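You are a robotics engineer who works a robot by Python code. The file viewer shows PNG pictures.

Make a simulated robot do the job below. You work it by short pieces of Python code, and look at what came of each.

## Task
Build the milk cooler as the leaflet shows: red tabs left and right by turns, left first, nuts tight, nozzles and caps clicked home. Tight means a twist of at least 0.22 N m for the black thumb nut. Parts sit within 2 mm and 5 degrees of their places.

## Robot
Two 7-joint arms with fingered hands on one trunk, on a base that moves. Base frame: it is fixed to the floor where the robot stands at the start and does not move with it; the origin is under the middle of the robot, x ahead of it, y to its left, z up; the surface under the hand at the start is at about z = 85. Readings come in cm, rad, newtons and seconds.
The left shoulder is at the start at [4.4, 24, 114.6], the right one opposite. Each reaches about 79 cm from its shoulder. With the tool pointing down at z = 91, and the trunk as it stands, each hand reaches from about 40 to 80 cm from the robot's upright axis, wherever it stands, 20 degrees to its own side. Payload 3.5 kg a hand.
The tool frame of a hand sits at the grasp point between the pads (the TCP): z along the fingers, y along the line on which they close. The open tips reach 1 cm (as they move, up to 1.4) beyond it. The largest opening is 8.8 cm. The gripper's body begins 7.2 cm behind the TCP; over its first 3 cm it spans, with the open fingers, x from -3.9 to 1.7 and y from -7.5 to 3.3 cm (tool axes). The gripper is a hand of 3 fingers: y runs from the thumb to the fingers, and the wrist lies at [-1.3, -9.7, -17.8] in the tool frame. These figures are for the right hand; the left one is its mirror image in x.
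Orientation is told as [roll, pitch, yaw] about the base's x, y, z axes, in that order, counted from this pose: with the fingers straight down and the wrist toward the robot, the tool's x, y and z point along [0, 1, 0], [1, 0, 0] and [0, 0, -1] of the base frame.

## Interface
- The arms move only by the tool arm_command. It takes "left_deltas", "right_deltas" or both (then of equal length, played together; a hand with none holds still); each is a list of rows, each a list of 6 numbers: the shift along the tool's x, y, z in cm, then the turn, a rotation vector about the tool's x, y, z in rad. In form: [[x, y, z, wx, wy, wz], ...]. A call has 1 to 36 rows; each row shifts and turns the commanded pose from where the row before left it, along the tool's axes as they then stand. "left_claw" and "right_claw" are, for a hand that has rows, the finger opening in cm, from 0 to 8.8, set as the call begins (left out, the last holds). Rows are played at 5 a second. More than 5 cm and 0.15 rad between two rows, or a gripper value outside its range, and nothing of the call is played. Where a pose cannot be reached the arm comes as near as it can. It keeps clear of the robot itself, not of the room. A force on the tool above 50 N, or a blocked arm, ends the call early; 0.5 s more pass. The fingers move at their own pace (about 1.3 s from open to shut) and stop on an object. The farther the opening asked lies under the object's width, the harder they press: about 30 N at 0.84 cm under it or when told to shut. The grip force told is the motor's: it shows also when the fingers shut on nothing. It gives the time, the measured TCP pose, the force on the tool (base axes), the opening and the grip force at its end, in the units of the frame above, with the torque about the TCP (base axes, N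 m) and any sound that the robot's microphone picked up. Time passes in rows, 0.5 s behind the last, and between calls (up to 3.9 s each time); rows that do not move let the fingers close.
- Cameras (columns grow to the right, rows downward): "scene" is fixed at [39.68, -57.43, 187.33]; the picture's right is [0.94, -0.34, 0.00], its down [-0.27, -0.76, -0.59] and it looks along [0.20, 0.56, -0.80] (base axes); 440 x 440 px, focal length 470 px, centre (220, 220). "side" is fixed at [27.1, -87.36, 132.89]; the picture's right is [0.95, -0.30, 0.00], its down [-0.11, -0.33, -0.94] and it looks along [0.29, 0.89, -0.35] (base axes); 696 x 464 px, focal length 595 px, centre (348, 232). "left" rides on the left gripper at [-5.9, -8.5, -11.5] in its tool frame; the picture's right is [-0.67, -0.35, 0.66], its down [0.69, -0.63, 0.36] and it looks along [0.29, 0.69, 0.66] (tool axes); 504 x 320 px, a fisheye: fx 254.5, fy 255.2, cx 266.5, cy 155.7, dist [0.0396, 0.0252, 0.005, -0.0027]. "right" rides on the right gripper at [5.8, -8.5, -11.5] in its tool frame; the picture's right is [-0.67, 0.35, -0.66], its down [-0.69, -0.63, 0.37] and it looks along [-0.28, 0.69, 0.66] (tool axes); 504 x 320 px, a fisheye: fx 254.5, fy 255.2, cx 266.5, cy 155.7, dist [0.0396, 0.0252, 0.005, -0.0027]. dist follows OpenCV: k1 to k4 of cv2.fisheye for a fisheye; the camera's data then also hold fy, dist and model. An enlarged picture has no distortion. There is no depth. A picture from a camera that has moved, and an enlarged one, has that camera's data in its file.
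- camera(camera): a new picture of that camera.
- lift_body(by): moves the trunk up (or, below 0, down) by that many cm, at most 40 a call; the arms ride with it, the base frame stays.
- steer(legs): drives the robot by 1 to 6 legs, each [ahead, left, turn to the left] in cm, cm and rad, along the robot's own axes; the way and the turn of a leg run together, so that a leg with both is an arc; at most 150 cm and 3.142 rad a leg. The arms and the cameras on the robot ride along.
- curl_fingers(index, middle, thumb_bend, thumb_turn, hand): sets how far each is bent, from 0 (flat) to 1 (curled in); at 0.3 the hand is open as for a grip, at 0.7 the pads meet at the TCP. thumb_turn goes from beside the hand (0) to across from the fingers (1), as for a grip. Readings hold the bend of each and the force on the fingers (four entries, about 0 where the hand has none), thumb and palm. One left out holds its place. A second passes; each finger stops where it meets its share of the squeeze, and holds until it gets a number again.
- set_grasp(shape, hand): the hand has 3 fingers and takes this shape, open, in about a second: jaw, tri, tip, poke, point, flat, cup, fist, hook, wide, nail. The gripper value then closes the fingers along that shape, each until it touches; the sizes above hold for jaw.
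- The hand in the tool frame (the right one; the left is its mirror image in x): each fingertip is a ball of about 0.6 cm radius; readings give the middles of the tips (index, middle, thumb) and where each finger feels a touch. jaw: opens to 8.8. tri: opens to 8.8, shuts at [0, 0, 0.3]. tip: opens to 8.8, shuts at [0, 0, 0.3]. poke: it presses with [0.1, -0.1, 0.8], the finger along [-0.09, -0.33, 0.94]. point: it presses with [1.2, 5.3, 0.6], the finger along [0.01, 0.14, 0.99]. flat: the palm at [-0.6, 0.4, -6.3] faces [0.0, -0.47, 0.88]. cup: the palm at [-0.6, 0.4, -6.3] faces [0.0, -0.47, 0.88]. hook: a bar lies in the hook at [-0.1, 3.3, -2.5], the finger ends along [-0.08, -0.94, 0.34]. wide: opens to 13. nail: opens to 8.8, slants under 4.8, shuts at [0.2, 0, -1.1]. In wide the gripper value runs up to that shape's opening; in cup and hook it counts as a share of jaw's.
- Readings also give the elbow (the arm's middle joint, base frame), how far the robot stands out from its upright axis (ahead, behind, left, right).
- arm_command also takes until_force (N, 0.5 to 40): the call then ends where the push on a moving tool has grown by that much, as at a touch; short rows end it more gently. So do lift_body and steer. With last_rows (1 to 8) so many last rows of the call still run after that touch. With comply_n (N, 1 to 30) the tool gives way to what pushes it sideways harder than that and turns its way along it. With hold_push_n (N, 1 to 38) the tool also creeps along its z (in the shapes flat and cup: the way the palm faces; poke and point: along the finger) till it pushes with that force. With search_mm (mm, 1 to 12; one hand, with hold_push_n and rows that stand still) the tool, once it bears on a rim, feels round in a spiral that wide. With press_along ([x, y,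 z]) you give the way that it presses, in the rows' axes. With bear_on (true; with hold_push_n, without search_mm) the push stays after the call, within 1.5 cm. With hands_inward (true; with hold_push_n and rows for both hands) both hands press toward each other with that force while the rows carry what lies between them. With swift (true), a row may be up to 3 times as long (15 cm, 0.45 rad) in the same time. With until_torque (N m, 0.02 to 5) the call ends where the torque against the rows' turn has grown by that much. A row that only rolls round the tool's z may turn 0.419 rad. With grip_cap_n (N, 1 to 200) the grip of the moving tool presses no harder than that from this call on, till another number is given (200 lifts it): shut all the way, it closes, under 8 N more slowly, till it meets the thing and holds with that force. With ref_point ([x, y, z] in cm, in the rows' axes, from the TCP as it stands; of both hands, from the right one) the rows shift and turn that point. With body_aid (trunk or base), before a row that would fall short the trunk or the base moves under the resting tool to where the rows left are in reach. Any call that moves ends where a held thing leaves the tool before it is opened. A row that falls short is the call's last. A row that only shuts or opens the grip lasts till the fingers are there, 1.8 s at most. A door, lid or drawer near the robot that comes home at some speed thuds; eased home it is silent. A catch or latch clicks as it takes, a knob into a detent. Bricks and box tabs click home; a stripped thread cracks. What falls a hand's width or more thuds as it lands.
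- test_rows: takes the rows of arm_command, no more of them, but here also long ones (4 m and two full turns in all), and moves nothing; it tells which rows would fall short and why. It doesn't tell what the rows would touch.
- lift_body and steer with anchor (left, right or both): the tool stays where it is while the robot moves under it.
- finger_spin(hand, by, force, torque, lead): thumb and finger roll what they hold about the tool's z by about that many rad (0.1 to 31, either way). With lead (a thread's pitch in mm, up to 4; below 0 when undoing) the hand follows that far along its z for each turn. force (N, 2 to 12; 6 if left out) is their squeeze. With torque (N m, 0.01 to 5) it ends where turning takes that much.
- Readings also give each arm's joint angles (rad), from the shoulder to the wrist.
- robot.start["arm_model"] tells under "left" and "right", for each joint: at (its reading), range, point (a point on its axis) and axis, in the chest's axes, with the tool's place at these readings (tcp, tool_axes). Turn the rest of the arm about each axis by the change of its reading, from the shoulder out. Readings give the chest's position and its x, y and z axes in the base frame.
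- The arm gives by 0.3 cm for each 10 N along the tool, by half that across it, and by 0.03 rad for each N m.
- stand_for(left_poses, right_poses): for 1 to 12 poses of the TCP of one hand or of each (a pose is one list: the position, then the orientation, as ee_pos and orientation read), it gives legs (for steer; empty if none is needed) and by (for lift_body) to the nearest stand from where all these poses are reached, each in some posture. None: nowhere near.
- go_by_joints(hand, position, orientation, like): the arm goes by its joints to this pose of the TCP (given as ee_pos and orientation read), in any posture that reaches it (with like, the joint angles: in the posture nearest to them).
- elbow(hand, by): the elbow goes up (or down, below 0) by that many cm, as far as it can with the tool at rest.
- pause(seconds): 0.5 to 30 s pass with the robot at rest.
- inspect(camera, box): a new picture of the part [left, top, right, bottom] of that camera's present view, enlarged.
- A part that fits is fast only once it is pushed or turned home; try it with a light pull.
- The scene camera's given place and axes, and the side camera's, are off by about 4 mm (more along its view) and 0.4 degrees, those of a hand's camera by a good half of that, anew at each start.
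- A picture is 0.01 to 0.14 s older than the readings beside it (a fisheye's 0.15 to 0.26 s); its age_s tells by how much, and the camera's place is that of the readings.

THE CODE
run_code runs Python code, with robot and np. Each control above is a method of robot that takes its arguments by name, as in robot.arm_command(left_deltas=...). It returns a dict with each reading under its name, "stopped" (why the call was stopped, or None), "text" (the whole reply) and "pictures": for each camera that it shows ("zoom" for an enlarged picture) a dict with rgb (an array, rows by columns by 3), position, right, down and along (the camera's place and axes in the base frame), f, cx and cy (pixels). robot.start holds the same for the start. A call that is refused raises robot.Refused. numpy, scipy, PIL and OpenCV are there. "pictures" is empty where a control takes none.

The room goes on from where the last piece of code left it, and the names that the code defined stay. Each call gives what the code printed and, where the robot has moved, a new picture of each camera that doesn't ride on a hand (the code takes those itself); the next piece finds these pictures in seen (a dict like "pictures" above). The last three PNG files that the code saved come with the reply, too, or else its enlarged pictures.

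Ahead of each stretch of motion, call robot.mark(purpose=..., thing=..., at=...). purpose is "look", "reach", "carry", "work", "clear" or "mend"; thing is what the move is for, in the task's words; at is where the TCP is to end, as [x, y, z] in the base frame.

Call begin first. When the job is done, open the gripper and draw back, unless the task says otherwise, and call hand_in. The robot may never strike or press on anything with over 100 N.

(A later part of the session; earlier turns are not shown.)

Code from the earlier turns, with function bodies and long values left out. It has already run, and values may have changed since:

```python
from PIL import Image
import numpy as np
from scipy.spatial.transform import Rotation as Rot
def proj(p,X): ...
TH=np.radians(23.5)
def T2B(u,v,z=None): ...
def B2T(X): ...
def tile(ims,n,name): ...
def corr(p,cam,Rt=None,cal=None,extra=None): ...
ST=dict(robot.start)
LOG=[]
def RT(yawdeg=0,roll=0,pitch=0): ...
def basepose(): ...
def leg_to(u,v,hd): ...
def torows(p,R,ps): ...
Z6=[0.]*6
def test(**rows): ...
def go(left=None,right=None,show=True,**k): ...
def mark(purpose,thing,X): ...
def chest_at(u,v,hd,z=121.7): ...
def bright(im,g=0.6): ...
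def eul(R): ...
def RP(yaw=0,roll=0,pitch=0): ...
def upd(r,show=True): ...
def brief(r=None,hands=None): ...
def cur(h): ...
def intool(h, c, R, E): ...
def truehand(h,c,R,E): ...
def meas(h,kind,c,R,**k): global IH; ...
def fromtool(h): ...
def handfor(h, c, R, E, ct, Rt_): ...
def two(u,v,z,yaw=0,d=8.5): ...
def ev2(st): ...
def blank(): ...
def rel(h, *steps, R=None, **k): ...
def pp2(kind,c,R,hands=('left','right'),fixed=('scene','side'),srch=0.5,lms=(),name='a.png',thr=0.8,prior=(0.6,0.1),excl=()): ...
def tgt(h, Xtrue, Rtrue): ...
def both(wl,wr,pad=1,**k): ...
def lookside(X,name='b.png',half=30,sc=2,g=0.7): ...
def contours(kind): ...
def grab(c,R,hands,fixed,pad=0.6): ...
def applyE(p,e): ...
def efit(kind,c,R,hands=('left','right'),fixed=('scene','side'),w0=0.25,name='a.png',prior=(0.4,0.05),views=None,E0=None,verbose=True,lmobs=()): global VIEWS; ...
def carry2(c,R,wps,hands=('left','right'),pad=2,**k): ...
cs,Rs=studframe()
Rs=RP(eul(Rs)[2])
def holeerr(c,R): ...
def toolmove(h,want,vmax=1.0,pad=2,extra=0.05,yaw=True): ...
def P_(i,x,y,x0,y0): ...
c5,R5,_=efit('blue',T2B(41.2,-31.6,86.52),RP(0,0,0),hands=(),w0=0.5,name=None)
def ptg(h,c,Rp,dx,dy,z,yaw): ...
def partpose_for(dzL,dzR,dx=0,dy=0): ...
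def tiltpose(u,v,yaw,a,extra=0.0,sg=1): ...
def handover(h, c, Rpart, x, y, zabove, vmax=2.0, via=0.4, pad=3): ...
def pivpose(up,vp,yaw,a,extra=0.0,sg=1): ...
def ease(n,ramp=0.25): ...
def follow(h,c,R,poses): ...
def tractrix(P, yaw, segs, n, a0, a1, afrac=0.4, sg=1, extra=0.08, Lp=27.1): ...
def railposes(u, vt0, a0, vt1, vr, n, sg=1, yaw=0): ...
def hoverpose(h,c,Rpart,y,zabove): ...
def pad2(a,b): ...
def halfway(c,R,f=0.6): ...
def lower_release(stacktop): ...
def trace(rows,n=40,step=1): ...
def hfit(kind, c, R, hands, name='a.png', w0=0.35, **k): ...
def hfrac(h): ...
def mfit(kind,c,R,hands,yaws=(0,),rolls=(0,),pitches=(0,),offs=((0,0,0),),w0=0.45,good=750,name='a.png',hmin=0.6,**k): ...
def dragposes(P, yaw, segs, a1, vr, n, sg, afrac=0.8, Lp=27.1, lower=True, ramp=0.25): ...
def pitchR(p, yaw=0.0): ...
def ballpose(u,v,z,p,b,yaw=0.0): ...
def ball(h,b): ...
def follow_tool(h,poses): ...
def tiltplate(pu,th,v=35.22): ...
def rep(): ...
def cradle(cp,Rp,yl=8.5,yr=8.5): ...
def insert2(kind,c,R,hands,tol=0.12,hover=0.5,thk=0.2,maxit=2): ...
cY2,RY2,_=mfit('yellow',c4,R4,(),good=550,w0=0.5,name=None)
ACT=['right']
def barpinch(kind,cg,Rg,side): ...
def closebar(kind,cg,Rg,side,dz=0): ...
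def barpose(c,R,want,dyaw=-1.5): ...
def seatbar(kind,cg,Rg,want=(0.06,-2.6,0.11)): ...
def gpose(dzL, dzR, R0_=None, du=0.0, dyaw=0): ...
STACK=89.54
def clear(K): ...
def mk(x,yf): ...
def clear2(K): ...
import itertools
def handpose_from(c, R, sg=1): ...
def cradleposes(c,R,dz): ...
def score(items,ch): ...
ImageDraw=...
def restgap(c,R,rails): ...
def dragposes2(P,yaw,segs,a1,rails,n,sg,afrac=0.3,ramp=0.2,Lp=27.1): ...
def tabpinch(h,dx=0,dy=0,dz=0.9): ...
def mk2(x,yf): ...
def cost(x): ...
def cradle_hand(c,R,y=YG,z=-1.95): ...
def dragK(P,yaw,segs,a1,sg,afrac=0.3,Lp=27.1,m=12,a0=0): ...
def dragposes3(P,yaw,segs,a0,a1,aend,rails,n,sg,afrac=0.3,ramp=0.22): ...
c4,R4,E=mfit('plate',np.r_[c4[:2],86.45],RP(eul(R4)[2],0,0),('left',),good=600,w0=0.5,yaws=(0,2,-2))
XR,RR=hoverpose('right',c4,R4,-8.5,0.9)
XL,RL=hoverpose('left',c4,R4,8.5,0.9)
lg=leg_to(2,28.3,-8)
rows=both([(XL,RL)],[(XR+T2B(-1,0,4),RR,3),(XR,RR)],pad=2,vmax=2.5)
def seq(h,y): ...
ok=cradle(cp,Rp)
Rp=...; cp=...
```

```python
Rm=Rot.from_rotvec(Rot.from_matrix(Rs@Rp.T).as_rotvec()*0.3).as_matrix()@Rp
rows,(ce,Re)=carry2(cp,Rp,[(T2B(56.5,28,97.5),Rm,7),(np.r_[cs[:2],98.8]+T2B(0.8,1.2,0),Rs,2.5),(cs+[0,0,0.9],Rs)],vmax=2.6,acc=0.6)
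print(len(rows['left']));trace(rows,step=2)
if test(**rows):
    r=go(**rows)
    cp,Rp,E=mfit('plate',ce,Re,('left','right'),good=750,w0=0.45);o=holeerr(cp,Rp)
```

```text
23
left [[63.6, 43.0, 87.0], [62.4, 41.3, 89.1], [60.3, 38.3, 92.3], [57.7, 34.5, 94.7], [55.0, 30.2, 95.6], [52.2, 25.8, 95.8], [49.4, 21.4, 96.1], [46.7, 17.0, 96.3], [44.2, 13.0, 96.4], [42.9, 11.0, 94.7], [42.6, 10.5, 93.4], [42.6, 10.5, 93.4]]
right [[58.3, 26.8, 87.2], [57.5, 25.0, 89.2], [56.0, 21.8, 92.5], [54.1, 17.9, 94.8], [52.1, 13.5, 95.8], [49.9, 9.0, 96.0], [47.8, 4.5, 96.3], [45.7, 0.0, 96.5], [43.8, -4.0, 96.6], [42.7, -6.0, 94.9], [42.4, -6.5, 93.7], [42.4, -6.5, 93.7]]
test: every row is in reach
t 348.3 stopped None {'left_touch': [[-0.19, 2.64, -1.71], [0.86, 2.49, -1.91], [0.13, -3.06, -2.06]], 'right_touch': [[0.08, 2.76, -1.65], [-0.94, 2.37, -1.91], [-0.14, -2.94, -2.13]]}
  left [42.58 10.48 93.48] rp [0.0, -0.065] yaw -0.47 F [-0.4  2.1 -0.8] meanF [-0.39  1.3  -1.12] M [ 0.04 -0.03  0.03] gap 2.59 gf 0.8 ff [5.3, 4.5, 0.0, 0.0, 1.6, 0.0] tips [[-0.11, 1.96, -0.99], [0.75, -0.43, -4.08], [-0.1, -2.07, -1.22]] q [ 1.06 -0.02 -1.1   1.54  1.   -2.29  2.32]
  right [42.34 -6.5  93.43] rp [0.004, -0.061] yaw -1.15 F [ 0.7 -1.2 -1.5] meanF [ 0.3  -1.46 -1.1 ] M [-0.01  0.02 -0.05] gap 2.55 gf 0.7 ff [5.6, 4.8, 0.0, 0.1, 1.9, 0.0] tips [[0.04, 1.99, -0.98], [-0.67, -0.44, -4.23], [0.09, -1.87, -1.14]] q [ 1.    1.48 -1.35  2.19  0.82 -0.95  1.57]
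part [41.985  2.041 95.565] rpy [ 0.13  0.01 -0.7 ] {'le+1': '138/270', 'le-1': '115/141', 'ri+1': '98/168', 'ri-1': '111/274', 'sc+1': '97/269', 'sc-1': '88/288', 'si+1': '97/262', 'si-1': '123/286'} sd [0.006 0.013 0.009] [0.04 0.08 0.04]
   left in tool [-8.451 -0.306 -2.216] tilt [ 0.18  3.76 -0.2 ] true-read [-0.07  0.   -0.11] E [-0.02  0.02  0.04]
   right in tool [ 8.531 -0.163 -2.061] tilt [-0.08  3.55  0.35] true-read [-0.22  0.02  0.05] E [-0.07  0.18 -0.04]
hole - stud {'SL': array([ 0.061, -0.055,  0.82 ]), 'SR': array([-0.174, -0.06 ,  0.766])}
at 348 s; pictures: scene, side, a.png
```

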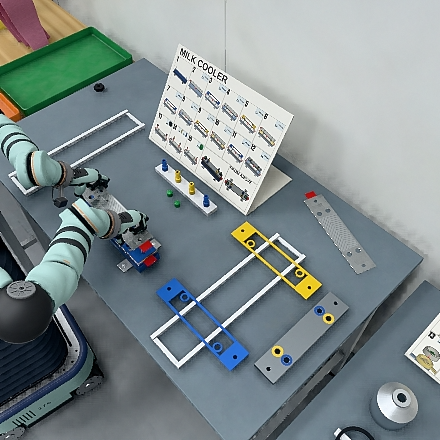

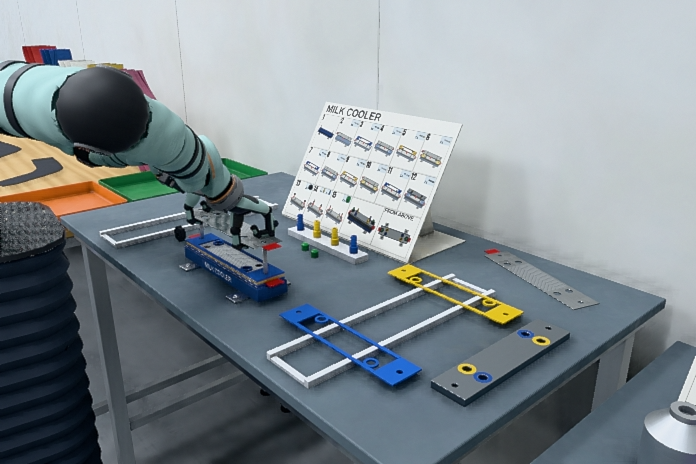

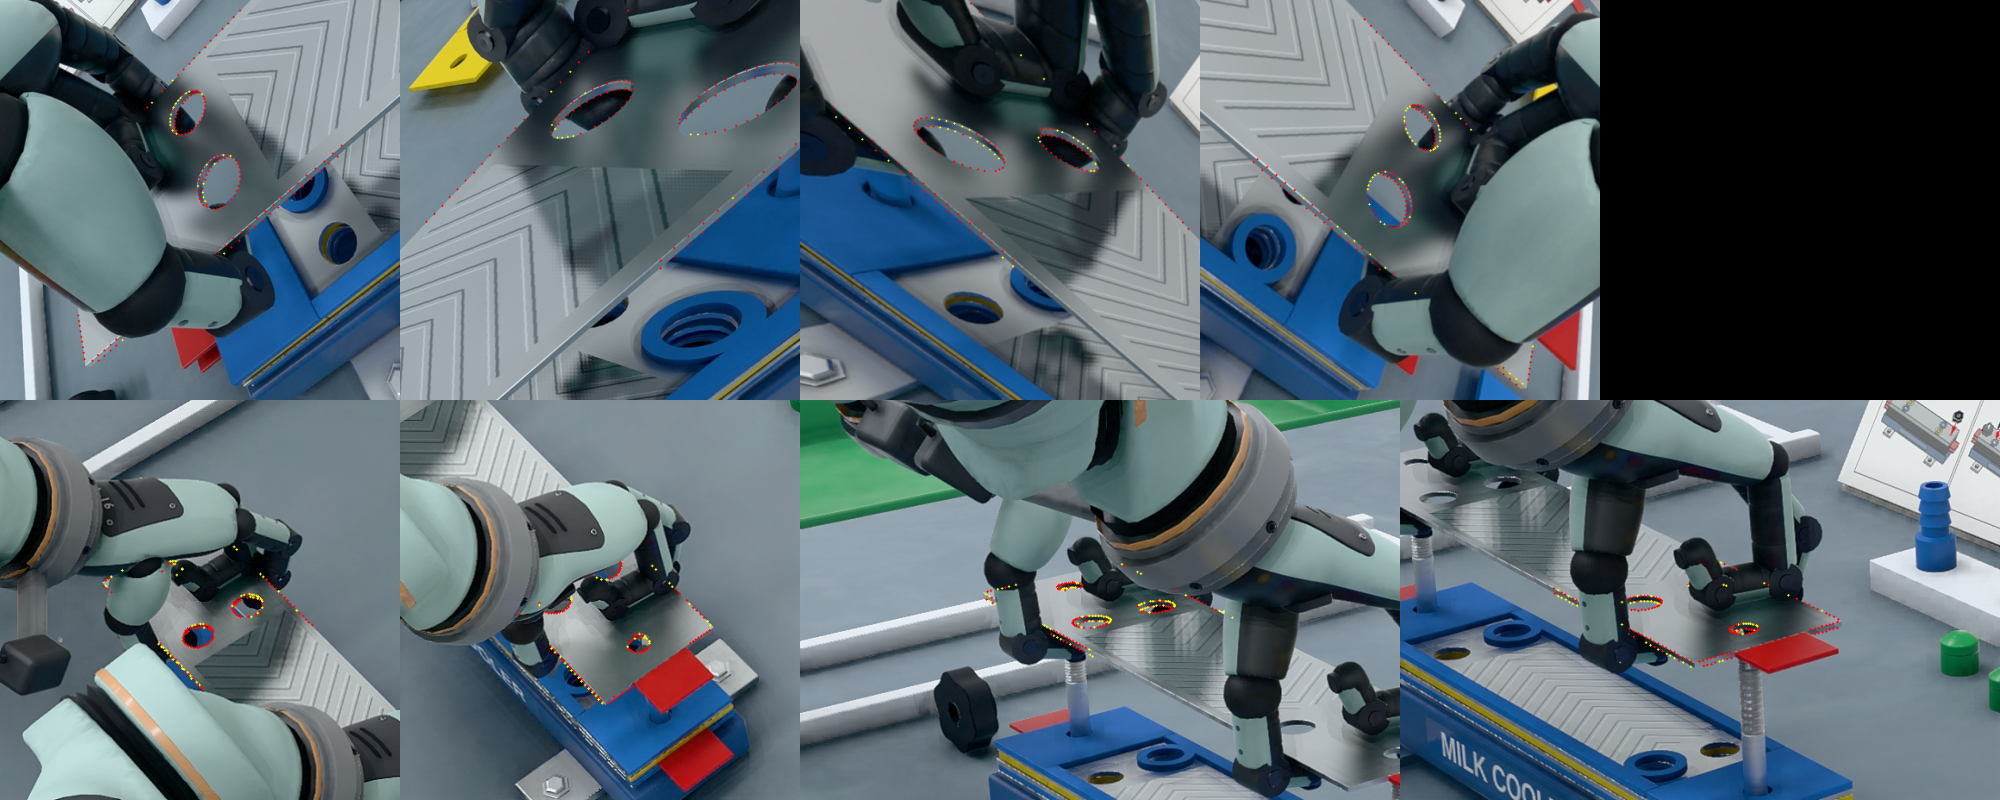

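```python
cp,Rp,ok=insert2('plate',cp,Rp,('left','right'));print(ok)
if ok:
    r=lower_release(STACK)
    cp,Rp,E=mfit('plate',np.r_[cs[:2],STACK+0.2],Rs,('left','right'),good=700,w0=0.35);o=holeerr(cp,Rp)
```

```text
hole - stud {'SL': array([ 0.061, -0.055,  0.82 ]), 'SR': array([-0.174, -0.06 ,  0.766])}
part [42.096  2.134 95.404] rpy [-0.15  0.14 -0.18] {'le+1': '141/270', 'le-1': '110/140', 'ri+1': '101/168', 'ri-1': '126/274', 'sc+1': '97/269', 'sc-1': '93/289', 'si+1': '99/262', 'si-1': '116/285'} sd [0.006 0.013 0.009] [0.04 0.08 0.04]
   left in tool [-8.452 -0.287 -2.268] tilt [-0.26  3.8  -0.18] true-read [-0.1  -0.   -0.07] E [ 0.03 -0.01  0.06]
   right in tool [ 8.559 -0.179 -2.017] tilt [-0.44  3.52  0.28] true-read [-0.19  0.03  0.18] E [-0.03  0.13 -0.03]
hole - stud {'SL': array([0.068, 0.04 , 0.602]), 'SR': array([0.042, 0.033, 0.662])}
t 350.6 stopped None {'left_touch': [[-0.05, 2.71, -1.73], [0.92, 2.54, -1.92], [0.1, -3.18, -2.14]], 'right_touch': [[0.1, 2.82, -1.7], [-1.0, 2.38, -1.93], [-0.09, -3.03, -2.13]]}
  left [42.56 10.46 91.68] rp [0.002, -0.064] yaw 0.11 F [ 0.3  0.4 -0.7] meanF [-0.46  0.22 -1.13] M [0.05 0.04 0.  ] gap 2.59 gf 0.9 ff [4.8, 4.1, 0.0, 0.0, 1.6, 0.1] tips [[-0.11, 1.96, -0.99], [0.75, -0.43, -4.08], [-0.1, -2.07, -1.22]] q [ 1.05 -0.02 -1.14  1.51  0.96 -2.22  2.31]
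  right [42.5  -6.42 91.79] rp [0.003, -0.062] yaw -0.58 F [-0.5 -0.6 -1.4] meanF [-0.02 -0.88 -1.26] M [-0.07 -0.03 -0.04] gap 2.55 gf 0.8 ff [5.9, 5.1, 0.0, 0.0, 2.0, 0.1] tips [[0.04, 1.99, -0.98], [-0.67, -0.44, -4.23], [0.09, -1.87, -1.14]] q [ 0.97  1.45 -1.35  2.15  0.76 -0.93  1.58]
part [42.099  2.153 93.781] rpy [-0.17  0.17 -0.33] {'le+1': '140/270', 'le-1': '115/137', 'ri+1': '114/173', 'ri-1': '128/273', 'sc+1': '101/269', 'sc-1': '77/289', 'si+1': '90/263', 'si-1': '114/286'} sd [0.006 0.014 0.009] [0.04 0.08 0.04]
   left in tool [-8.422 -0.326 -2.259] tilt [-0.22  3.83 -0.42] true-read [-0.    0.12 -0.13] E [-0.02 -0.1   0.1 ]
   right in tool [ 8.554 -0.156 -2.01 ] tilt [-0.36  3.57  0.2 ] true-read [-0.21  0.02 -0.04] E [-0.09  0.19 -0.02]
hole - stud {'SL': array([ 0.101,  0.058, -1.025]), 'SR': array([ 0.015,  0.052, -0.957])}
True
t 351.7 stopped None {'left_touch': [[-0.07, 2.71, -1.66], [0.86, 2.49, -1.93], [0.06, -3.15, -2.02]], 'right_touch': [[0.02, 2.79, -1.7], [-1.04, 2.52, -1.77], [-0.2, -2.97, -2.08]]}
  left [42.58 10.49 89.98] rp [0.002, -0.064] yaw 0.11 F [-0.6  1.4 -0.7] meanF None M [-0.02 -0.05  0.01] gap 2.59 gf 0.7 ff [4.8, 4.0, 0.0, 0.1, 1.6, 0.1] tips [[-0.11, 1.96, -0.99], [0.75, -0.43, -4.08], [-0.1, -2.07, -1.22]] q [ 1.04 -0.02 -1.17  1.47  0.92 -2.16  2.3 ]
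  right [42.36 -6.41 90.  ] rp [0.003, -0.062] yaw -0.58 F [-0.6 -1.9 -1.8] meanF None M [ 0.    0.   -0.05] gap 2.55 gf 0.3 ff [6.1, 5.3, 0.1, 0.1, 2.1, 0.0] tips [[0.04, 1.99, -0.98], [-0.67, -0.44, -4.23], [0.09, -1.87, -1.14]] q [ 0.93  1.42 -1.35  2.12  0.71 -0.92  1.59]
t 354.0 stopped None {}
  left [42.51 10.47 90.15] rp [0.001, -0.065] yaw 0.05 F [-0.4  0.7  0.3] meanF [-0.26 -0.3  -0.5 ] M [-0.   -0.01  0.02] gap 7.38 gf 0.0 ff [0.1, 0.1, 0.0, 0.0, 0.0, 0.0] tips [[0.04, 4.03, 0.26], [0.81, -0.44, -3.89], [0.0, -4.28, 0.33]] q [ 1.04 -0.02 -1.17  1.47  0.92 -2.16  2.3 ]
  right [42.44 -6.42 89.95] rp [0.003, -0.061] yaw -0.47 F [-0.2  0.6 -0.1] meanF [-0.02  0.13 -0.24] M [0.03 0.01 0.  ] gap 7.39 gf 0.1 ff [0.0, 0.0, 0.1, 0.0, 0.1, 0.0] tips [[0.0, 4.24, 0.26], [-0.76, -0.3, -3.95], [0.02, -4.37, 0.27]] q [ 0.93  1.41 -1.35  2.12  0.71 -0.91  1.59]
part [42.05   2.107 89.75 ] rpy [-0.    0.09 -0.37] {'le+1': '165/271', 'le-1': '125/151', 'ri+1': '167/234', 'ri-1': '150/274', 'sc+1': '129/269', 'sc-1': '100/287', 'si+1': '152/265', 'si-1': '202/287'} sd [0.005 0.012 0.008] [0.04 0.07 0.03]
   left in tool [-8.399 -0.455  0.115] tilt [ 0.    3.78 -0.36] true-read [-0.01  0.04 -0.26] E [ 0.03 -0.    0.07]
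   right in tool [ 8.506 -0.31   0.308] tilt [-0.35  3.53  0.06] true-read [-0.16  0.01  0.07] E [-0.16  0.14  0.15]
hole - stud {'SL': array([ 0.061,  0.012, -5.022]), 'SR': array([-0.043,  0.006, -5.022])}
at 354 s; pictures: scene, side, a.png
```

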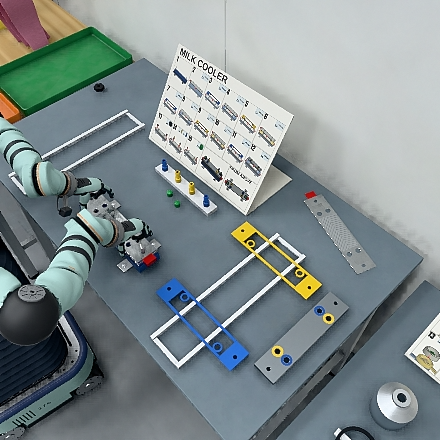

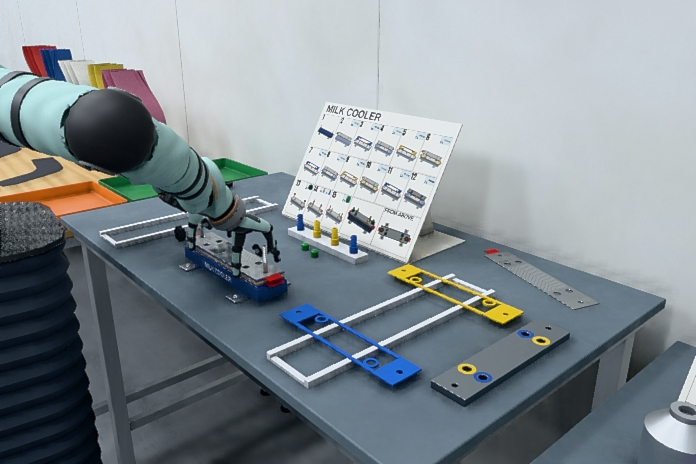

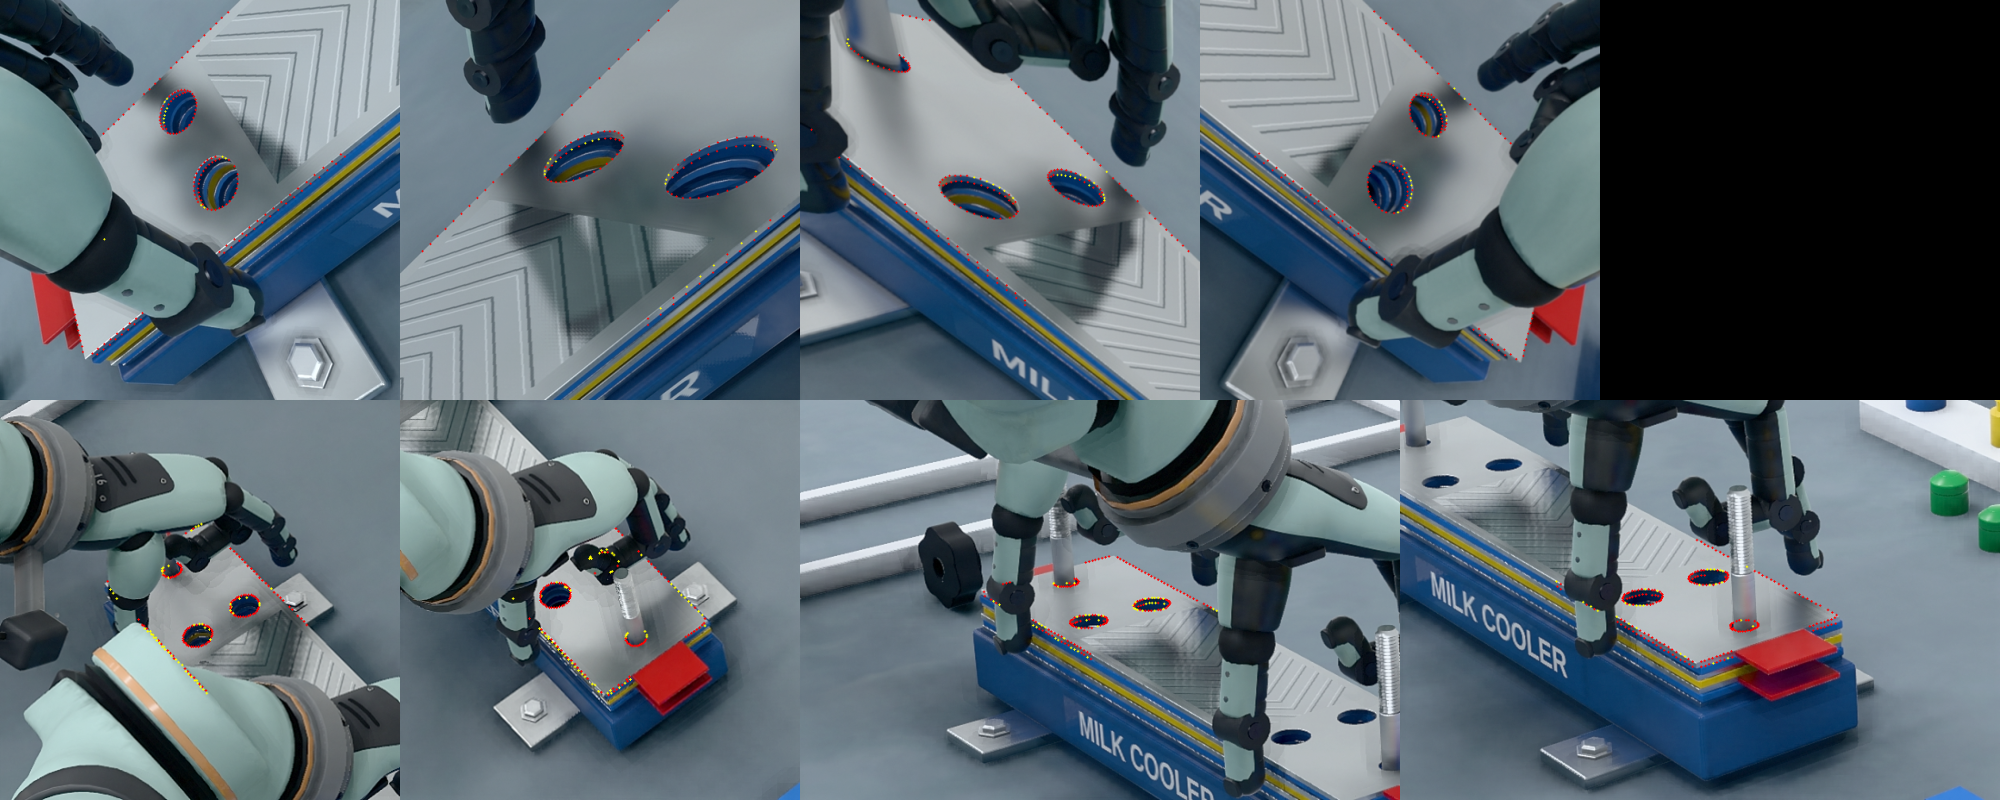

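```python
STACK=89.75
for r in LOG:
    h='right'
    if r.get(h+'_shape') in('tip','jaw','tri') and (r.get(h+'_touch') or r.get('stopped')) and r['time_s']<270:
        print(r['time_s'],r[h+'_shape'],B2T(r[h+'_ee_pos']).round(1),'gap',r[h+'_finger_gap'],'gf',r[h+'_gripper_force'],r.get(h+'_touch'),r[h+'_fingertips'][0],r[h+'_fingertips'][2],(r.get('stopped') or '')[:60])
```

```text
19.4 jaw [ 50.  -31.8  96.4] gap 8.78 gf 0.1 None [0.46, 4.92, 0.15] [0.06, -4.99, 0.04] stopped in row 6 (left hand): the held thing left the tool; 
26.9 jaw [ 50.1 -31.8  96.4] gap 8.78 gf 0.1 None [0.46, 4.92, 0.15] [0.06, -4.99, 0.04] stopped in row 4 (left hand): the held thing left the tool; 
38.3 jaw [ 50.1 -31.7  96.3] gap 8.78 gf 0.0 None [0.46, 4.92, 0.15] [0.06, -4.99, 0.04] stopped in row 6 (left hand): the held thing left the tool; 
51.7 jaw [ 50.1 -31.8  96.3] gap 8.78 gf 0.1 None [0.46, 4.92, 0.15] [0.06, -4.99, 0.04] stopped in row 18 (left hand): the held thing left the tool;
97.7 jaw [ 50.3 -31.8  86.6] gap 4.08 gf 11.6 [[0.74, 2.82, -3.03], None, [0.08, -1.92, 0.12]] [0.51, 2.36, 0.29] [0.05, -2.39, 0.15] 
98.9 jaw [ 50.5 -31.6  87.8] gap 0.82 gf 0.1 None [0.44, 0.85, 0.45] [0.0, -1.02, 0.19] stopped in row 4 (right hand): the held thing left the tool;
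188.4 tip [ 35.9 -33.3  86.6] gap 0.52 gf 7.0 [[0.12, 0.46, 0.26], None, [-0.02, -0.18, 0.2]] [0.14, 0.75, 0.31] [0.06, -0.56, 0.18] 
189.5 tip [ 35.8 -33.4  88.8] gap 0.52 gf 7.1 [[0.08, 0.47, 0.37], None, [-0.06, -0.17, 0.21]] [0.14, 0.75, 0.31] [0.06, -0.56, 0.18] 
194.0 tip [44.6  2.1 95.5] gap 0.53 gf 6.9 [[0.08, 0.35, 0.26], None, [0.0, -0.2, 0.27]] [0.14, 0.75, 0.31] [0.06, -0.56, 0.18] 
194.7 tip [44.8  1.9 95.2] gap 0.53 gf 7.0 [[0.12, 0.36, 0.25], None, [0.05, -0.19, 0.14]] [0.14, 0.75, 0.31] [0.06, -0.56, 0.18] 
196.1 tip [44.6  2.  94. ] gap 0.53 gf 7.5 [[0.1, 0.37, 0.32], None, [-0.02, -0.21, 0.16]] [0.14, 0.75, 0.31] [0.06, -0.56, 0.18] 
197.9 tip [44.7  2.  93.3] gap 0.53 gf 7.5 [[0.11, 0.45, 0.31], None, [0.12, -0.26, 0.24]] [0.14, 0.75, 0.31] [0.16, -0.63, 0.22] 
199.7 tip [44.7  2.  89.8] gap 0.54 gf 6.8 [[0.07, 0.48, 0.27], None, [0.09, -0.1, 0.21]] [0.14, 0.75, 0.31] [0.16, -0.63, 0.22] 
259.4 tip [ 56.8 -31.6  86.8] gap 0.73 gf 7.1 [[0.16, 0.26, 0.39], None, [0.01, -0.36, 0.21]] [0.12, 0.7, 0.26] [0.05, -0.78, 0.2] 
260.5 tip [ 57.  -31.6  89. ] gap 0.73 gf 7.0 [[0.11, 0.32, 0.12], None, [-0.03, -0.31, 0.16]] [0.12, 0.7, 0.26] [0.05, -0.78, 0.2] 
265.3 tip [39.6  2.3 96.2] gap 0.73 gf 6.9 None [0.07, 0.39, 0.12] [0.15, -0.48, 0.08] stopped in row 22 (right hand): the held thing left the tool
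268.8 tip [44.6  1.7 92.5] gap 0.18 gf 0.0 [[0.15, 0.28, 0.43], None, [-0.03, -0.26, 0.24]] [0.14, 0.77, 0.34] [0.08, -0.8, 0.35] 
269.8 tip [44.6  1.7 92.5] gap 0.19 gf 6.9 [[0.15, 0.27, 0.19], None, [0.07, -0.37, 0.21]] [0.1, 0.61, 0.36] [0.06, -0.69, 0.21]
at 354 s; pictures: none, as the robot has not moved
```

```python
print(B2T(cY2),eul(RY2),B2T(c5),eul(R5))
itS=cradleposes(np.r_[cs[:2],90.3],Rs,0)+cradleposes(np.r_[cs[:2],97],Rs,0)
for nm,c_,R_ in(('Y2',cY2,RY2),('B1',c5,R5),('P5',T2B(61,-31.8,86.45),RP(15,0,0))):
    it=cradleposes(c_,R_,-1.1)+itS
    out=[]
    for u,v,hd,z in itertools.product((-4,-1,2,5),(-14,-18,-22,-26,-30),(0,8,16),(121.7,)):
        m=score(it,chest_at(u,v,hd,z));out.append((round(float(min(m)),2),u,v,hd,z,np.round(m,2).tolist()))
    print(nm);[print(o) for o in sorted(out,reverse=True)[:7]]
```

```text
[ 66.16955195 -31.41817807  86.52053299] [-0.02503605  0.15410746 -0.10783087] [ 41.1261571  -31.55212769  86.5185676 ] [-0.04239299  0.21776126 -0.12840234]
Y2
(0.2, 5, -26, 8, 121.7, [0.29, 0.89, 0.36, 0.2, 0.28, 0.26])
(0.13, 2, -22, 0, 121.7, [0.13, 0.64, 0.3, 0.21, 0.22, 0.26])
(0.12, 5, -22, 0, 121.7, [0.45, 0.83, 0.22, 0.18, 0.12, 0.23])
(0.07, 5, -18, 0, 121.7, [0.25, 0.85, 0.16, 0.43, 0.07, 0.37])
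(0.04, 5, -22, 8, 121.7, [0.04, 0.92, 0.3, 0.35, 0.21, 0.26])
(-0.03, 5, -30, 16, 121.7, [-0.03, 0.92, 0.53, 0.24, 0.46, 0.28])
(-0.06, 2, -30, 8, 121.7, [0.05, 0.77, 0.53, -0.06, 0.46, 0.02])
B1
(0.38, -4, -18, 0, 121.7, [0.71, 0.49, 0.45, 0.45, 0.38, 0.52])
(0.38, -4, -22, 8, 121.7, [0.68, 0.38, 0.61, 0.52, 0.53, 0.58])
(0.37, -4, -18, 8, 121.7, [0.49, 0.37, 0.58, 0.63, 0.49, 0.61])
(0.35, -4, -14, 0, 121.7, [0.54, 0.49, 0.43, 0.67, 0.35, 0.72])
(0.32, -4, -30, 16, 121.7, [0.77, 0.34, 0.88, 0.32, 0.79, 0.4])
(0.3, -4, -26, 16, 121.7, [0.64, 0.3, 0.81, 0.59, 0.72, 0.56])
(0.28, -1, -14, 8, 121.7, [0.28, 0.3, 0.44, 0.53, 0.35, 0.46])
P5
(0.27, 2, -30, 16, 121.7, [0.27, 0.93, 0.64, 0.28, 0.56, 0.35])
(0.25, -1, -26, 8, 121.7, [0.27, 0.8, 0.55, 0.25, 0.48, 0.32])
(0.24, 5, -30, 16, 121.7, [0.44, 0.82, 0.53, 0.24, 0.46, 0.28])
(0.24, 2, -26, 8, 121.7, [0.46, 0.91, 0.45, 0.24, 0.38, 0.3])
(0.21, 5, -22, 8, 121.7, [0.34, 0.92, 0.3, 0.35, 0.21, 0.26])
(0.21, 2, -22, 0, 121.7, [0.61, 0.8, 0.3, 0.21, 0.22, 0.26])
(0.21, -1, -22, 0, 121.7, [0.42, 0.59, 0.39, 0.21, 0.32, 0.27])
at 354 s; pictures: none, as the robot has not moved
```

```python
ims=[]
for cam in('scene','side'):
    p=robot.camera(camera=cam)['pictures'][cam];q=corr(p,cam);sc=2
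    im=Image.fromarray(bright(p['rgb'],0.6)).resize((p['rgb'].shape[1]*sc,p['rgb'].shape[0]*sc),Image.BICUBIC);d=ImageDraw.Draw(im)
    def ln(a,b,col): d.line([tuple(proj(q,a)*sc),tuple(proj(q,b)*sc)],fill=col,width=1)
    for u,v in((32,56.7),(32,-53),(91,-53)): ln(T2B(u,v,0),T2B(u,v,82),'red')
    (bu,bv),hd=basepose()
    for rad,z in((26,25),):
        P=[T2B(bu,bv,z)+Rot.from_euler('z',TH+np.radians(hd)).as_matrix()@np.array([a*rad,b*rad,0]) for a,b in((1,1),(1,-1),(-1,-1),(-1,1),(1,1))]
        for a,b in zip(P[:-1],P[1:]): ln(a,b,'yellow')
    ims.append(np.array(im))
tile(ims,2,'a.png');print(ST['stands out'])
```

```text
[49.5, 24.9, 30.8, 58.5]
at 354 s; pictures: none, as the robot has not moved
```

View /tmp/a.png

```text
The path /tmp/a.png does not exist. Please provide a valid path.
```

```python
im=Image.open('a.png');print(im.size);im.resize((im.size[0]*2//3,im.size[1]*2//3),Image.LANCZOS).save('c.png')
```

```text
(2784, 928)
at 354 s; pictures: c.png
```

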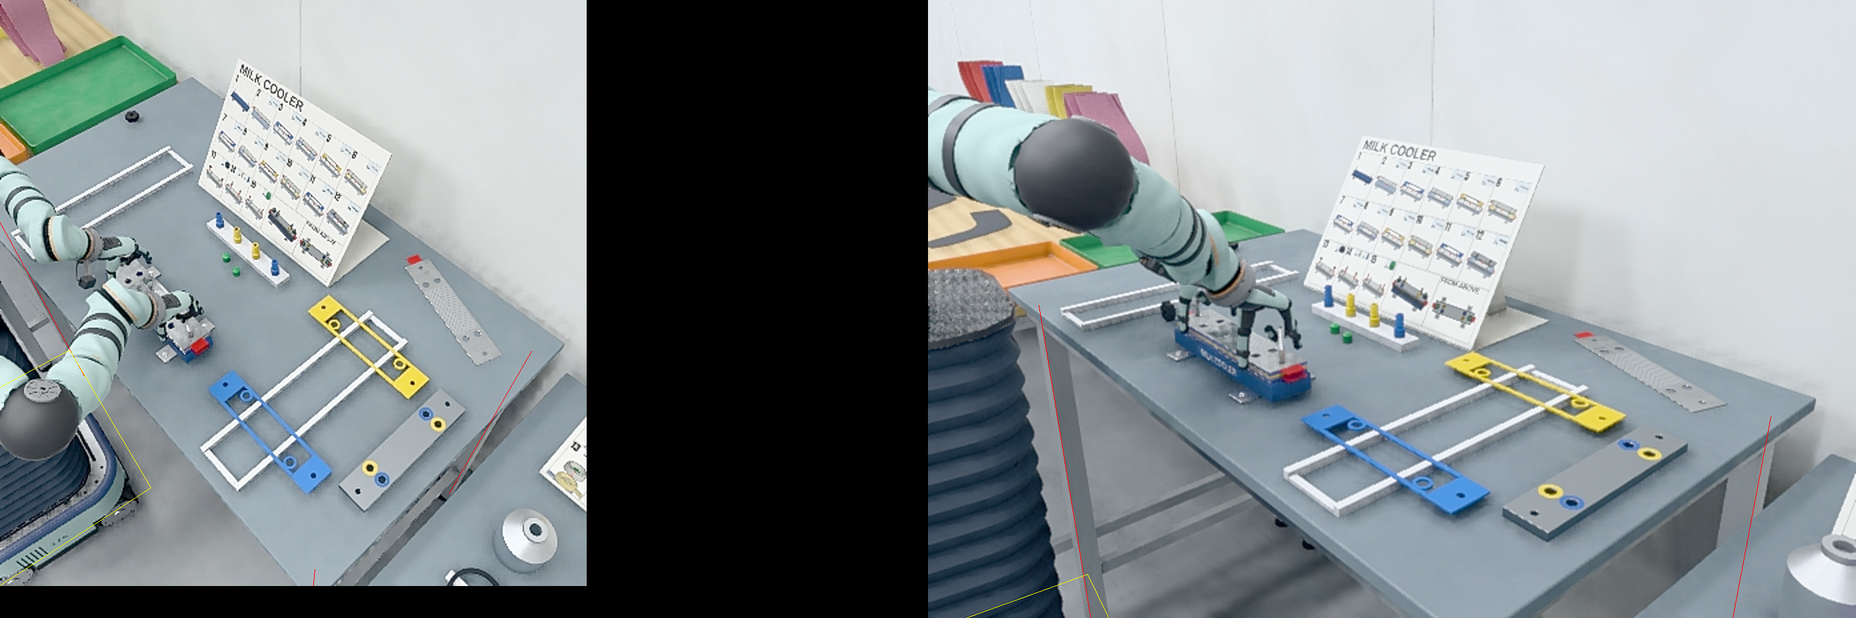

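```python
it=cradleposes(cY2,RY2,-1.1)+itS
out=[]
for u,v,hd,z in itertools.product((2,3,4),(-20,-22,-24),(0,3,6),(121.7,119.5,117)):
    m=score(it,chest_at(u,v,hd,z));out.append((round(float(min(m)),2),u,v,hd,z,np.round(m,2).tolist()))
[print(o) for o in sorted(out,reverse=True)[:12]];print(ST['chest position'])
```

```text
(0.24, 3, -24, 6, 119.5, [0.24, 0.87, 0.31, 0.31, 0.24, 0.34])
(0.24, 2, -24, 6, 117, [0.3, 0.84, 0.28, 0.34, 0.24, 0.35])
(0.21, 4, -24, 6, 119.5, [0.35, 0.87, 0.28, 0.3, 0.21, 0.33])
(0.21, 3, -24, 6, 117, [0.4, 0.85, 0.25, 0.33, 0.21, 0.33])
(0.21, 2, -24, 3, 119.5, [0.27, 0.81, 0.31, 0.21, 0.24, 0.25])
(0.21, 2, -24, 3, 117, [0.44, 0.82, 0.25, 0.23, 0.21, 0.25])
(0.2, 3, -24, 3, 119.5, [0.38, 0.85, 0.28, 0.2, 0.21, 0.24])
(0.2, 2, -22, 6, 117, [0.2, 0.85, 0.24, 0.38, 0.2, 0.36])
(0.19, 4, -22, 3, 121.7, [0.22, 0.85, 0.27, 0.29, 0.19, 0.35])
(0.19, 3, -22, 0, 121.7, [0.26, 0.71, 0.27, 0.2, 0.19, 0.26])
(0.18, 4, -22, 6, 119.5, [0.25, 0.88, 0.25, 0.36, 0.18, 0.31])
(0.18, 4, -24, 3, 119.5, [0.47, 0.86, 0.25, 0.19, 0.18, 0.22])
[-10.1, 25.94, 122.07]
at 354 s; pictures: none, as the robot has not moved
```

```python
Xl,Rl=cur('left');Xr,Rr=cur('right')
mark('clear','plate',Xr+T2B(4,0,9))
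rows=both([(Xl+T2B(0.3,0,6.5),None,1.5),(Xl+T2B(5,0,9),RT(-5))],[(Xr+T2B(0.3,0,6.5),None,1.5),(Xr+T2B(5,0,9),RT(-5))],pad=0,vmax=2.5)
if test(**rows):
    r=go(**rows,show=False)
    mark('reach','yellow gasket',cY2+T2B(0,-8.7,-1.1))
    lg=leg_to(3.5,-23,3);print(lg)
    r=upd(robot.steer(legs=[lg]));print(basepose())
```

```text
test: every row is in reach
[3.306200944104633, -51.22107659195843, 0.1775122517784974]
t 359.5 stopped None {}
  left [ 51.23 -32.69  99.  ] rp [0.003, -0.002] yaw 5.15 F [-0.6  0.3  0.3] meanF None M [-0.02  0.02  0.01] gap 7.38 gf 0.0 ff [0.1, 0.1, 0.0, 0.1, 0.0, 0.0] tips [[0.04, 4.03, 0.26], [0.81, -0.44, -3.89], [0.0, -4.28, 0.33]] q [ 1.22  0.05 -0.98  1.46  1.14 -2.17  2.09]
  right [ 54.18 -49.37  99.08] rp [0.003, -0.003] yaw 5.03 F [ 0.2  0.2 -0.1] meanF None M [ 0.04 -0.01  0.  ] gap 7.39 gf 0.0 ff [0.0, 0.0, 0.1, 0.0, 0.0, 0.0] tips [[0.0, 4.24, 0.26], [-0.76, -0.3, -3.95], [0.02, -4.37, 0.27]] q [ 1.23  1.41 -1.34  2.04  1.21 -1.09  1.45]
(array([  3.06680999, -23.56758105]), np.float64(2.626875457965539))
at 359 s; pictures: scene, side
```

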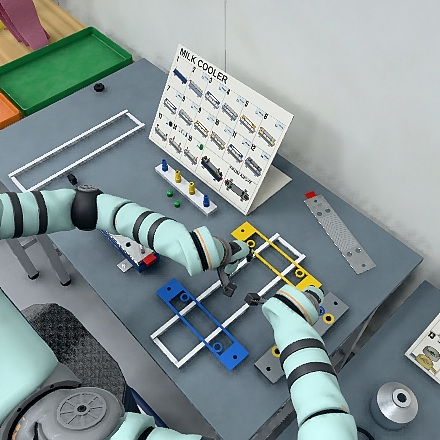

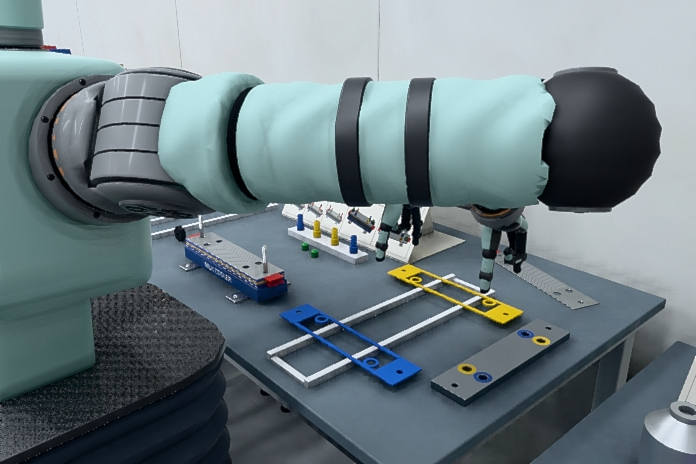

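```python
YC=8.8
RY=RP(eul(RY2)[2],0,0)
def seq(h,y,c,R):
    Xc,Rc=cur(h);L=[hoverpose(h,c,R,y,0.9),hoverpose(h,c,R,y,-1.3),hoverpose(h,c+T2B(-5,7,0),R,y,9),hoverpose(h,cs+[0,0,2],Rs,y,0),hoverpose(h,np.r_[cs[:2],90],Rs,y,0)]
    return torows(Xc,Rc,L)
if test(left=seq('left',YC,cY2,RY),right=seq('right',-YC,cY2,RY)):
    XR,RR=hoverpose('right',cY2,RY,-YC,0.9);XL,RL=hoverpose('left',cY2,RY,YC,0.9)
    rows=both([(XL+T2B(-1,-0.5,3.5),RL,3),(XL,RL)],[(XR+T2B(-1,-0.5,3.5),RR,3),(XR,RR)],pad=2,vmax=2.8)
    r=go(**rows,left_claw=5.95,right_claw=5.95,grip_cap_n=10)
    cg,Rg,E=mfit('yellow',cY2,RY,('left','right'),good=800,w0=0.5)
```

```text
test: every row is in reach
t 362.5 stopped None {}
  left [ 66.14 -22.51  87.5 ] rp [-0.004, 0.002] yaw -0.07 F [-0.4  0.4  0.9] meanF [ 0.02 -0.13 -0.25] M [-0.01  0.03 -0.03] gap 5.91 gf 0.0 ff [0.0, 0.1, 0.0, 0.0, 0.0, 0.0] tips [[0.07, 3.52, -0.39], [0.84, -0.35, -4.08], [0.02, -3.67, -0.53]] q [ 1.23  0.11 -1.04  0.76  0.86 -1.17  1.29]
  right [ 66.14 -40.25  87.36] rp [-0.001, -0.005] yaw 0.11 F [0.  0.  0.5] meanF [ 0.14 -0.02  0.03] M [ 0.02 -0.01 -0.01] gap 5.93 gf 0.0 ff [0.0, 0.0, 0.0, 0.0, 0.0, 0.0] tips [[-0.01, 3.56, -0.44], [-0.7, -0.35, -3.91], [-0.01, -3.61, -0.53]] q [ 1.19  0.78 -1.37  1.3   1.05 -1.01  1.42]
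part [ 66.168 -31.416  86.507] rpy [-0.03  0.16 -0.09] {'le+1': '155/242', 'le-1': '94/103', 'ri+1': '166/207', 'ri-1': '145/244', 'sc+1': '79/240', 'sc-1': '67/279', 'si+1': '155/235', 'si-1': '228/276'} sd [0.008 0.011 0.009] [0.04 0.08 0.04]
   left in tool [-9.043  0.014  0.78 ] tilt [ 0.27  0.09 -0.05] true-read [ 0.02  0.14 -0.26] E [-0.04  0.05 -0.09]
   right in tool [8.721 0.161 0.957] tilt [-0.08  0.43 -0.19] true-read [-0.13  0.12  0.1 ] E [-0.08  0.18  0.14]
at 363 s; pictures: scene, side, a.png
```

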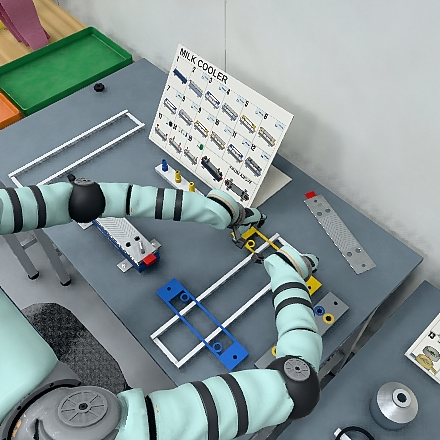

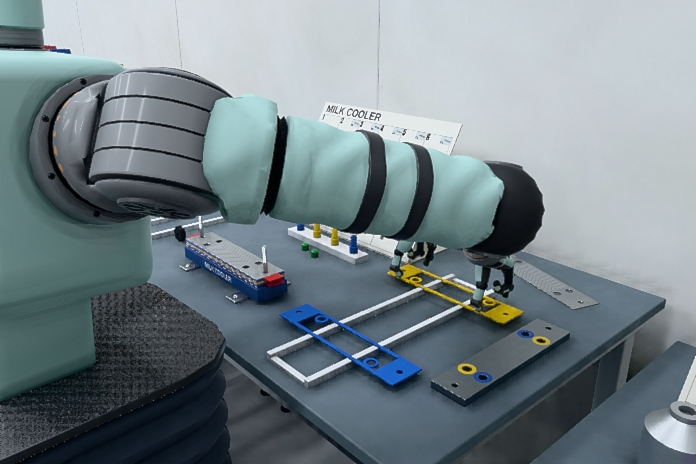

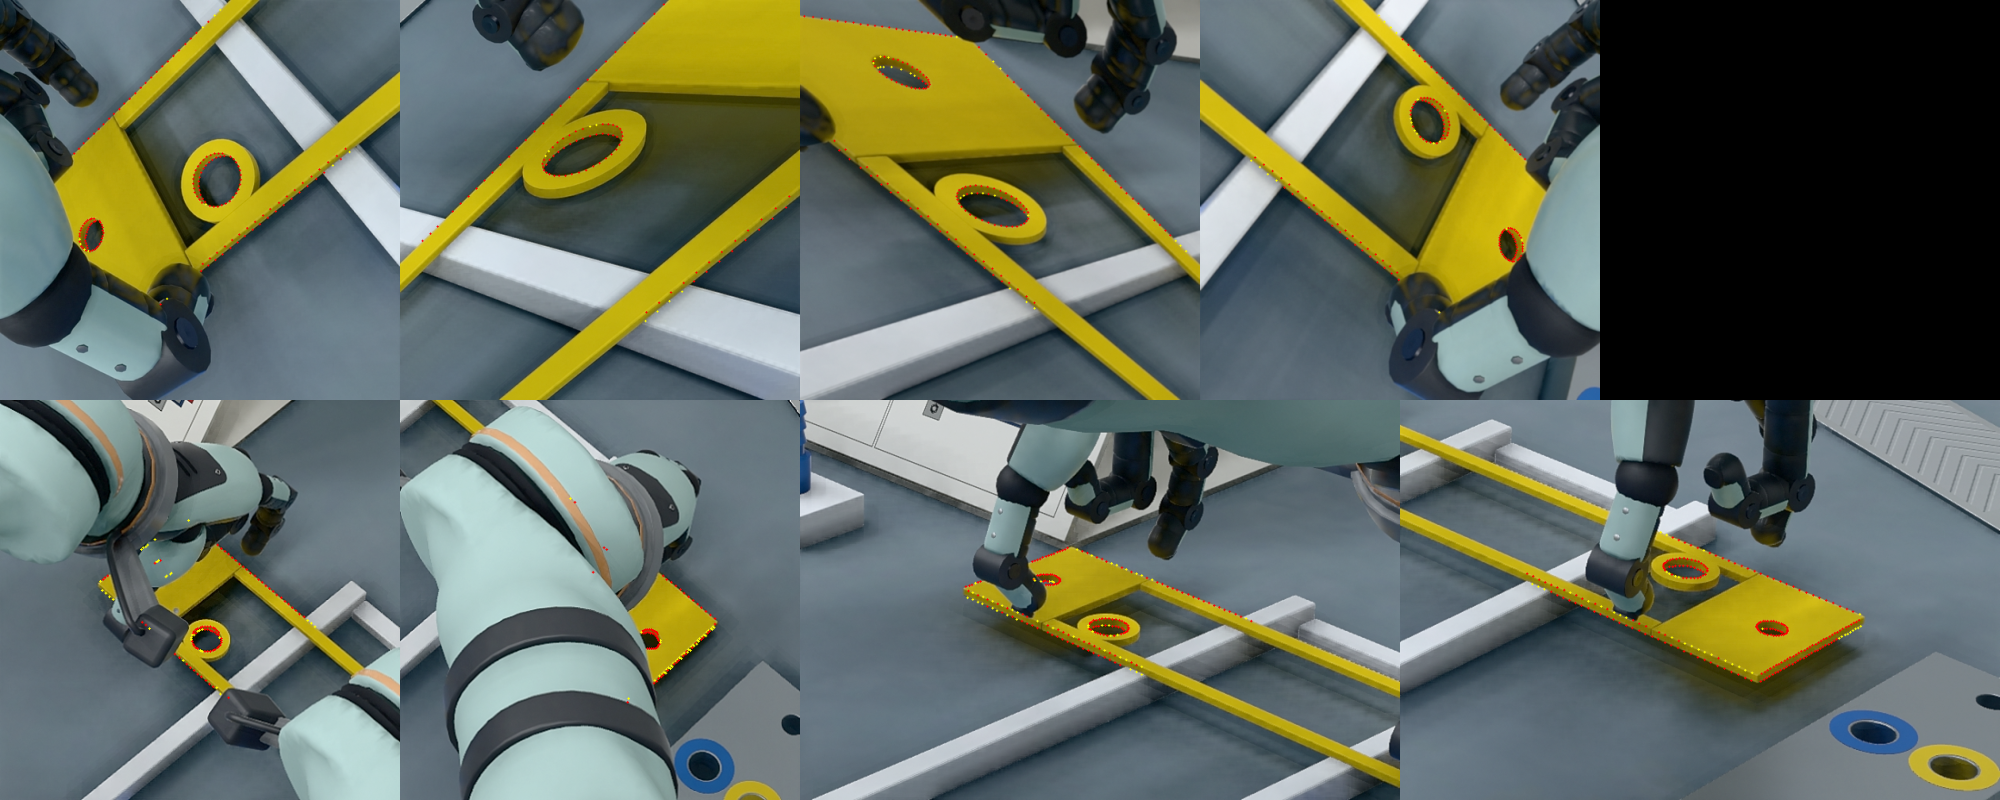

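```python
def cradle2(thing,yl,yr,dz=0.0,claw=2.9):
    rl=toolmove('left',[-yl,0.0,-1.12-dz],vmax=1.2,pad=1,extra=0);rr=toolmove('right',[yr,0.0,-1.08-dz],vmax=1.2,pad=1,extra=0)
    r=go(**pad2(rl,rr),until_force=4,show=False)
    if r['stopped']: brief();return False
    dn=[[0,0,0.1,0,0,0],[0,0,0.12,0,0,0],Z6]
    r=go(left=dn,right=dn,left_claw=4.0,right_claw=4.0,grip_cap_n=7)
    tp=[r[h+'_fingertips'] for h in('left','right')]
    ok=all(t[0][1]-t[2][1]<6.3 for t in tp) and all(max(r[h+'_finger forces'])<5 for h in('left','right'))
    if not ok: return False
    mark('carry',thing,cs+T2B(0,-yr,0)-[0,0,4.5])
    up=[Z6,[0,0,-0.3,0,0,0],[0,0,-0.6,0,0,0],[0,0,-0.45,0,0,0],[0,0,-0.15,0,0,0],Z6,Z6]
    go(left=up,right=up,left_claw=claw,right_claw=claw,grip_cap_n=10)
    return True
ok=cradle2('yellow gasket',YC,YC,0.07,3.05);print(ok)
cg,Rg,E=mfit('yellow',cg+[0,0,2.3 if ok else 0.3],Rg@Rot.from_euler('y',3.6,degrees=True).as_matrix(),('left','right'),good=750,w0=0.45,offs=((0,0,0),(0,0,-0.3),(0,0,0.3)),pitches=(0,5,-5))
```

```text
t 365.8 stopped None {'left_touch': [[-0.1, 2.51, -1.56], [0.88, 2.33, -1.84], [0.18, -3.29, -2.27]], 'right_touch': [[0.02, 2.4, -1.61], [-0.97, 2.31, -1.89], [-0.21, -3.34, -2.28]]}
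  left [ 66.11 -22.83  85.44] rp [-0.004, 0.002] yaw -0.07 F [-0.1  0.4  0.5] meanF None M [ 0.01 -0.02  0.02] gap 3.34 gf 1.1 ff [2.5, 1.9, 0.0, 0.0, 0.9, 0.0] tips [[-0.14, 2.31, -1.14], [0.7, -0.29, -4.44], [0.05, -2.17, -1.21]] q [ 1.22  0.06 -1.06  0.66  0.83 -1.09  1.25]
  right [ 66.3  -40.25  85.09] rp [0.0, -0.002] yaw -0.47 F [-0.3  1.3 -0.2] meanF None M [-0.02  0.03 -0.03] gap 3.38 gf 1.2 ff [2.1, 1.5, 0.1, 0.0, 0.4, 0.0] tips [[0.07, 2.3, -1.04], [-0.65, -0.3, -4.54], [0.11, -2.25, -1.21]] q [ 1.17  0.74 -1.4   1.24  1.01 -0.96  1.43]
t 367.9 stopped None {'left_touch': [[-0.08, 2.51, -1.5], [1.03, 2.53, -1.9], [0.1, -3.27, -2.16]], 'right_touch': [[0.01, 2.48, -1.59], [-1.03, 1.84, -1.9], [-0.11, -3.26, -2.23]]}
  left [ 66.21 -22.72  86.74] rp [-0.002, 0.002] yaw -0.07 F [-0.   1.   0.7] meanF [ 0.08  0.34 -0.21] M [ 0.05 -0.    0.04] gap 3.15 gf 3.3 ff [3.5, 2.7, 0.1, 0.1, 1.9, 0.0] tips [[-0.11, 2.18, -1.06], [0.69, -0.31, -4.26], [-0.11, -2.13, -1.21]] q [ 1.22  0.09 -1.04  0.73  0.84 -1.15  1.28]
  right [ 66.31 -40.17  86.5 ] rp [0.0, -0.002] yaw -0.47 F [0.7 0.3 0. ] meanF [-0.57 -0.51 -0.16] M [0.01 0.02 0.02] gap 3.0 gf 0.9 ff [2.4, 1.5, 0.0, 0.0, 1.1, 0.0] tips [[0.09, 2.2, -0.96], [-0.67, -0.27, -4.19], [0.12, -2.17, -1.05]] q [ 1.19  0.76 -1.39  1.27  1.04 -0.98  1.43]
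True
part [ 65.712 -31.43   88.848] rpy [0.58 5.33 0.35] {'le+1': '104/241', 'le-1': '73/90', 'ri+1': '82/108', 'ri-1': '96/243', 'sc+1': '81/241', 'sc-1': '75/281', 'si+1': '88/232', 'si-1': '148/274'} sd [0.009 0.011 0.01 ] [0.05 0.08 0.05]
   left in tool [-8.77  -0.361 -2.14 ] tilt [0.74 5.21 0.3 ] true-read [-0.15  0.05 -0.06] E [0.03 0.02 0.02]
   right in tool [ 8.796 -0.472 -2.26 ] tilt [0.53 5.52 0.68] true-read [-0.17 -0.05  0.08] E [-0.02  0.09 -0.01]
at 368 s; pictures: scene, side, a.png
```

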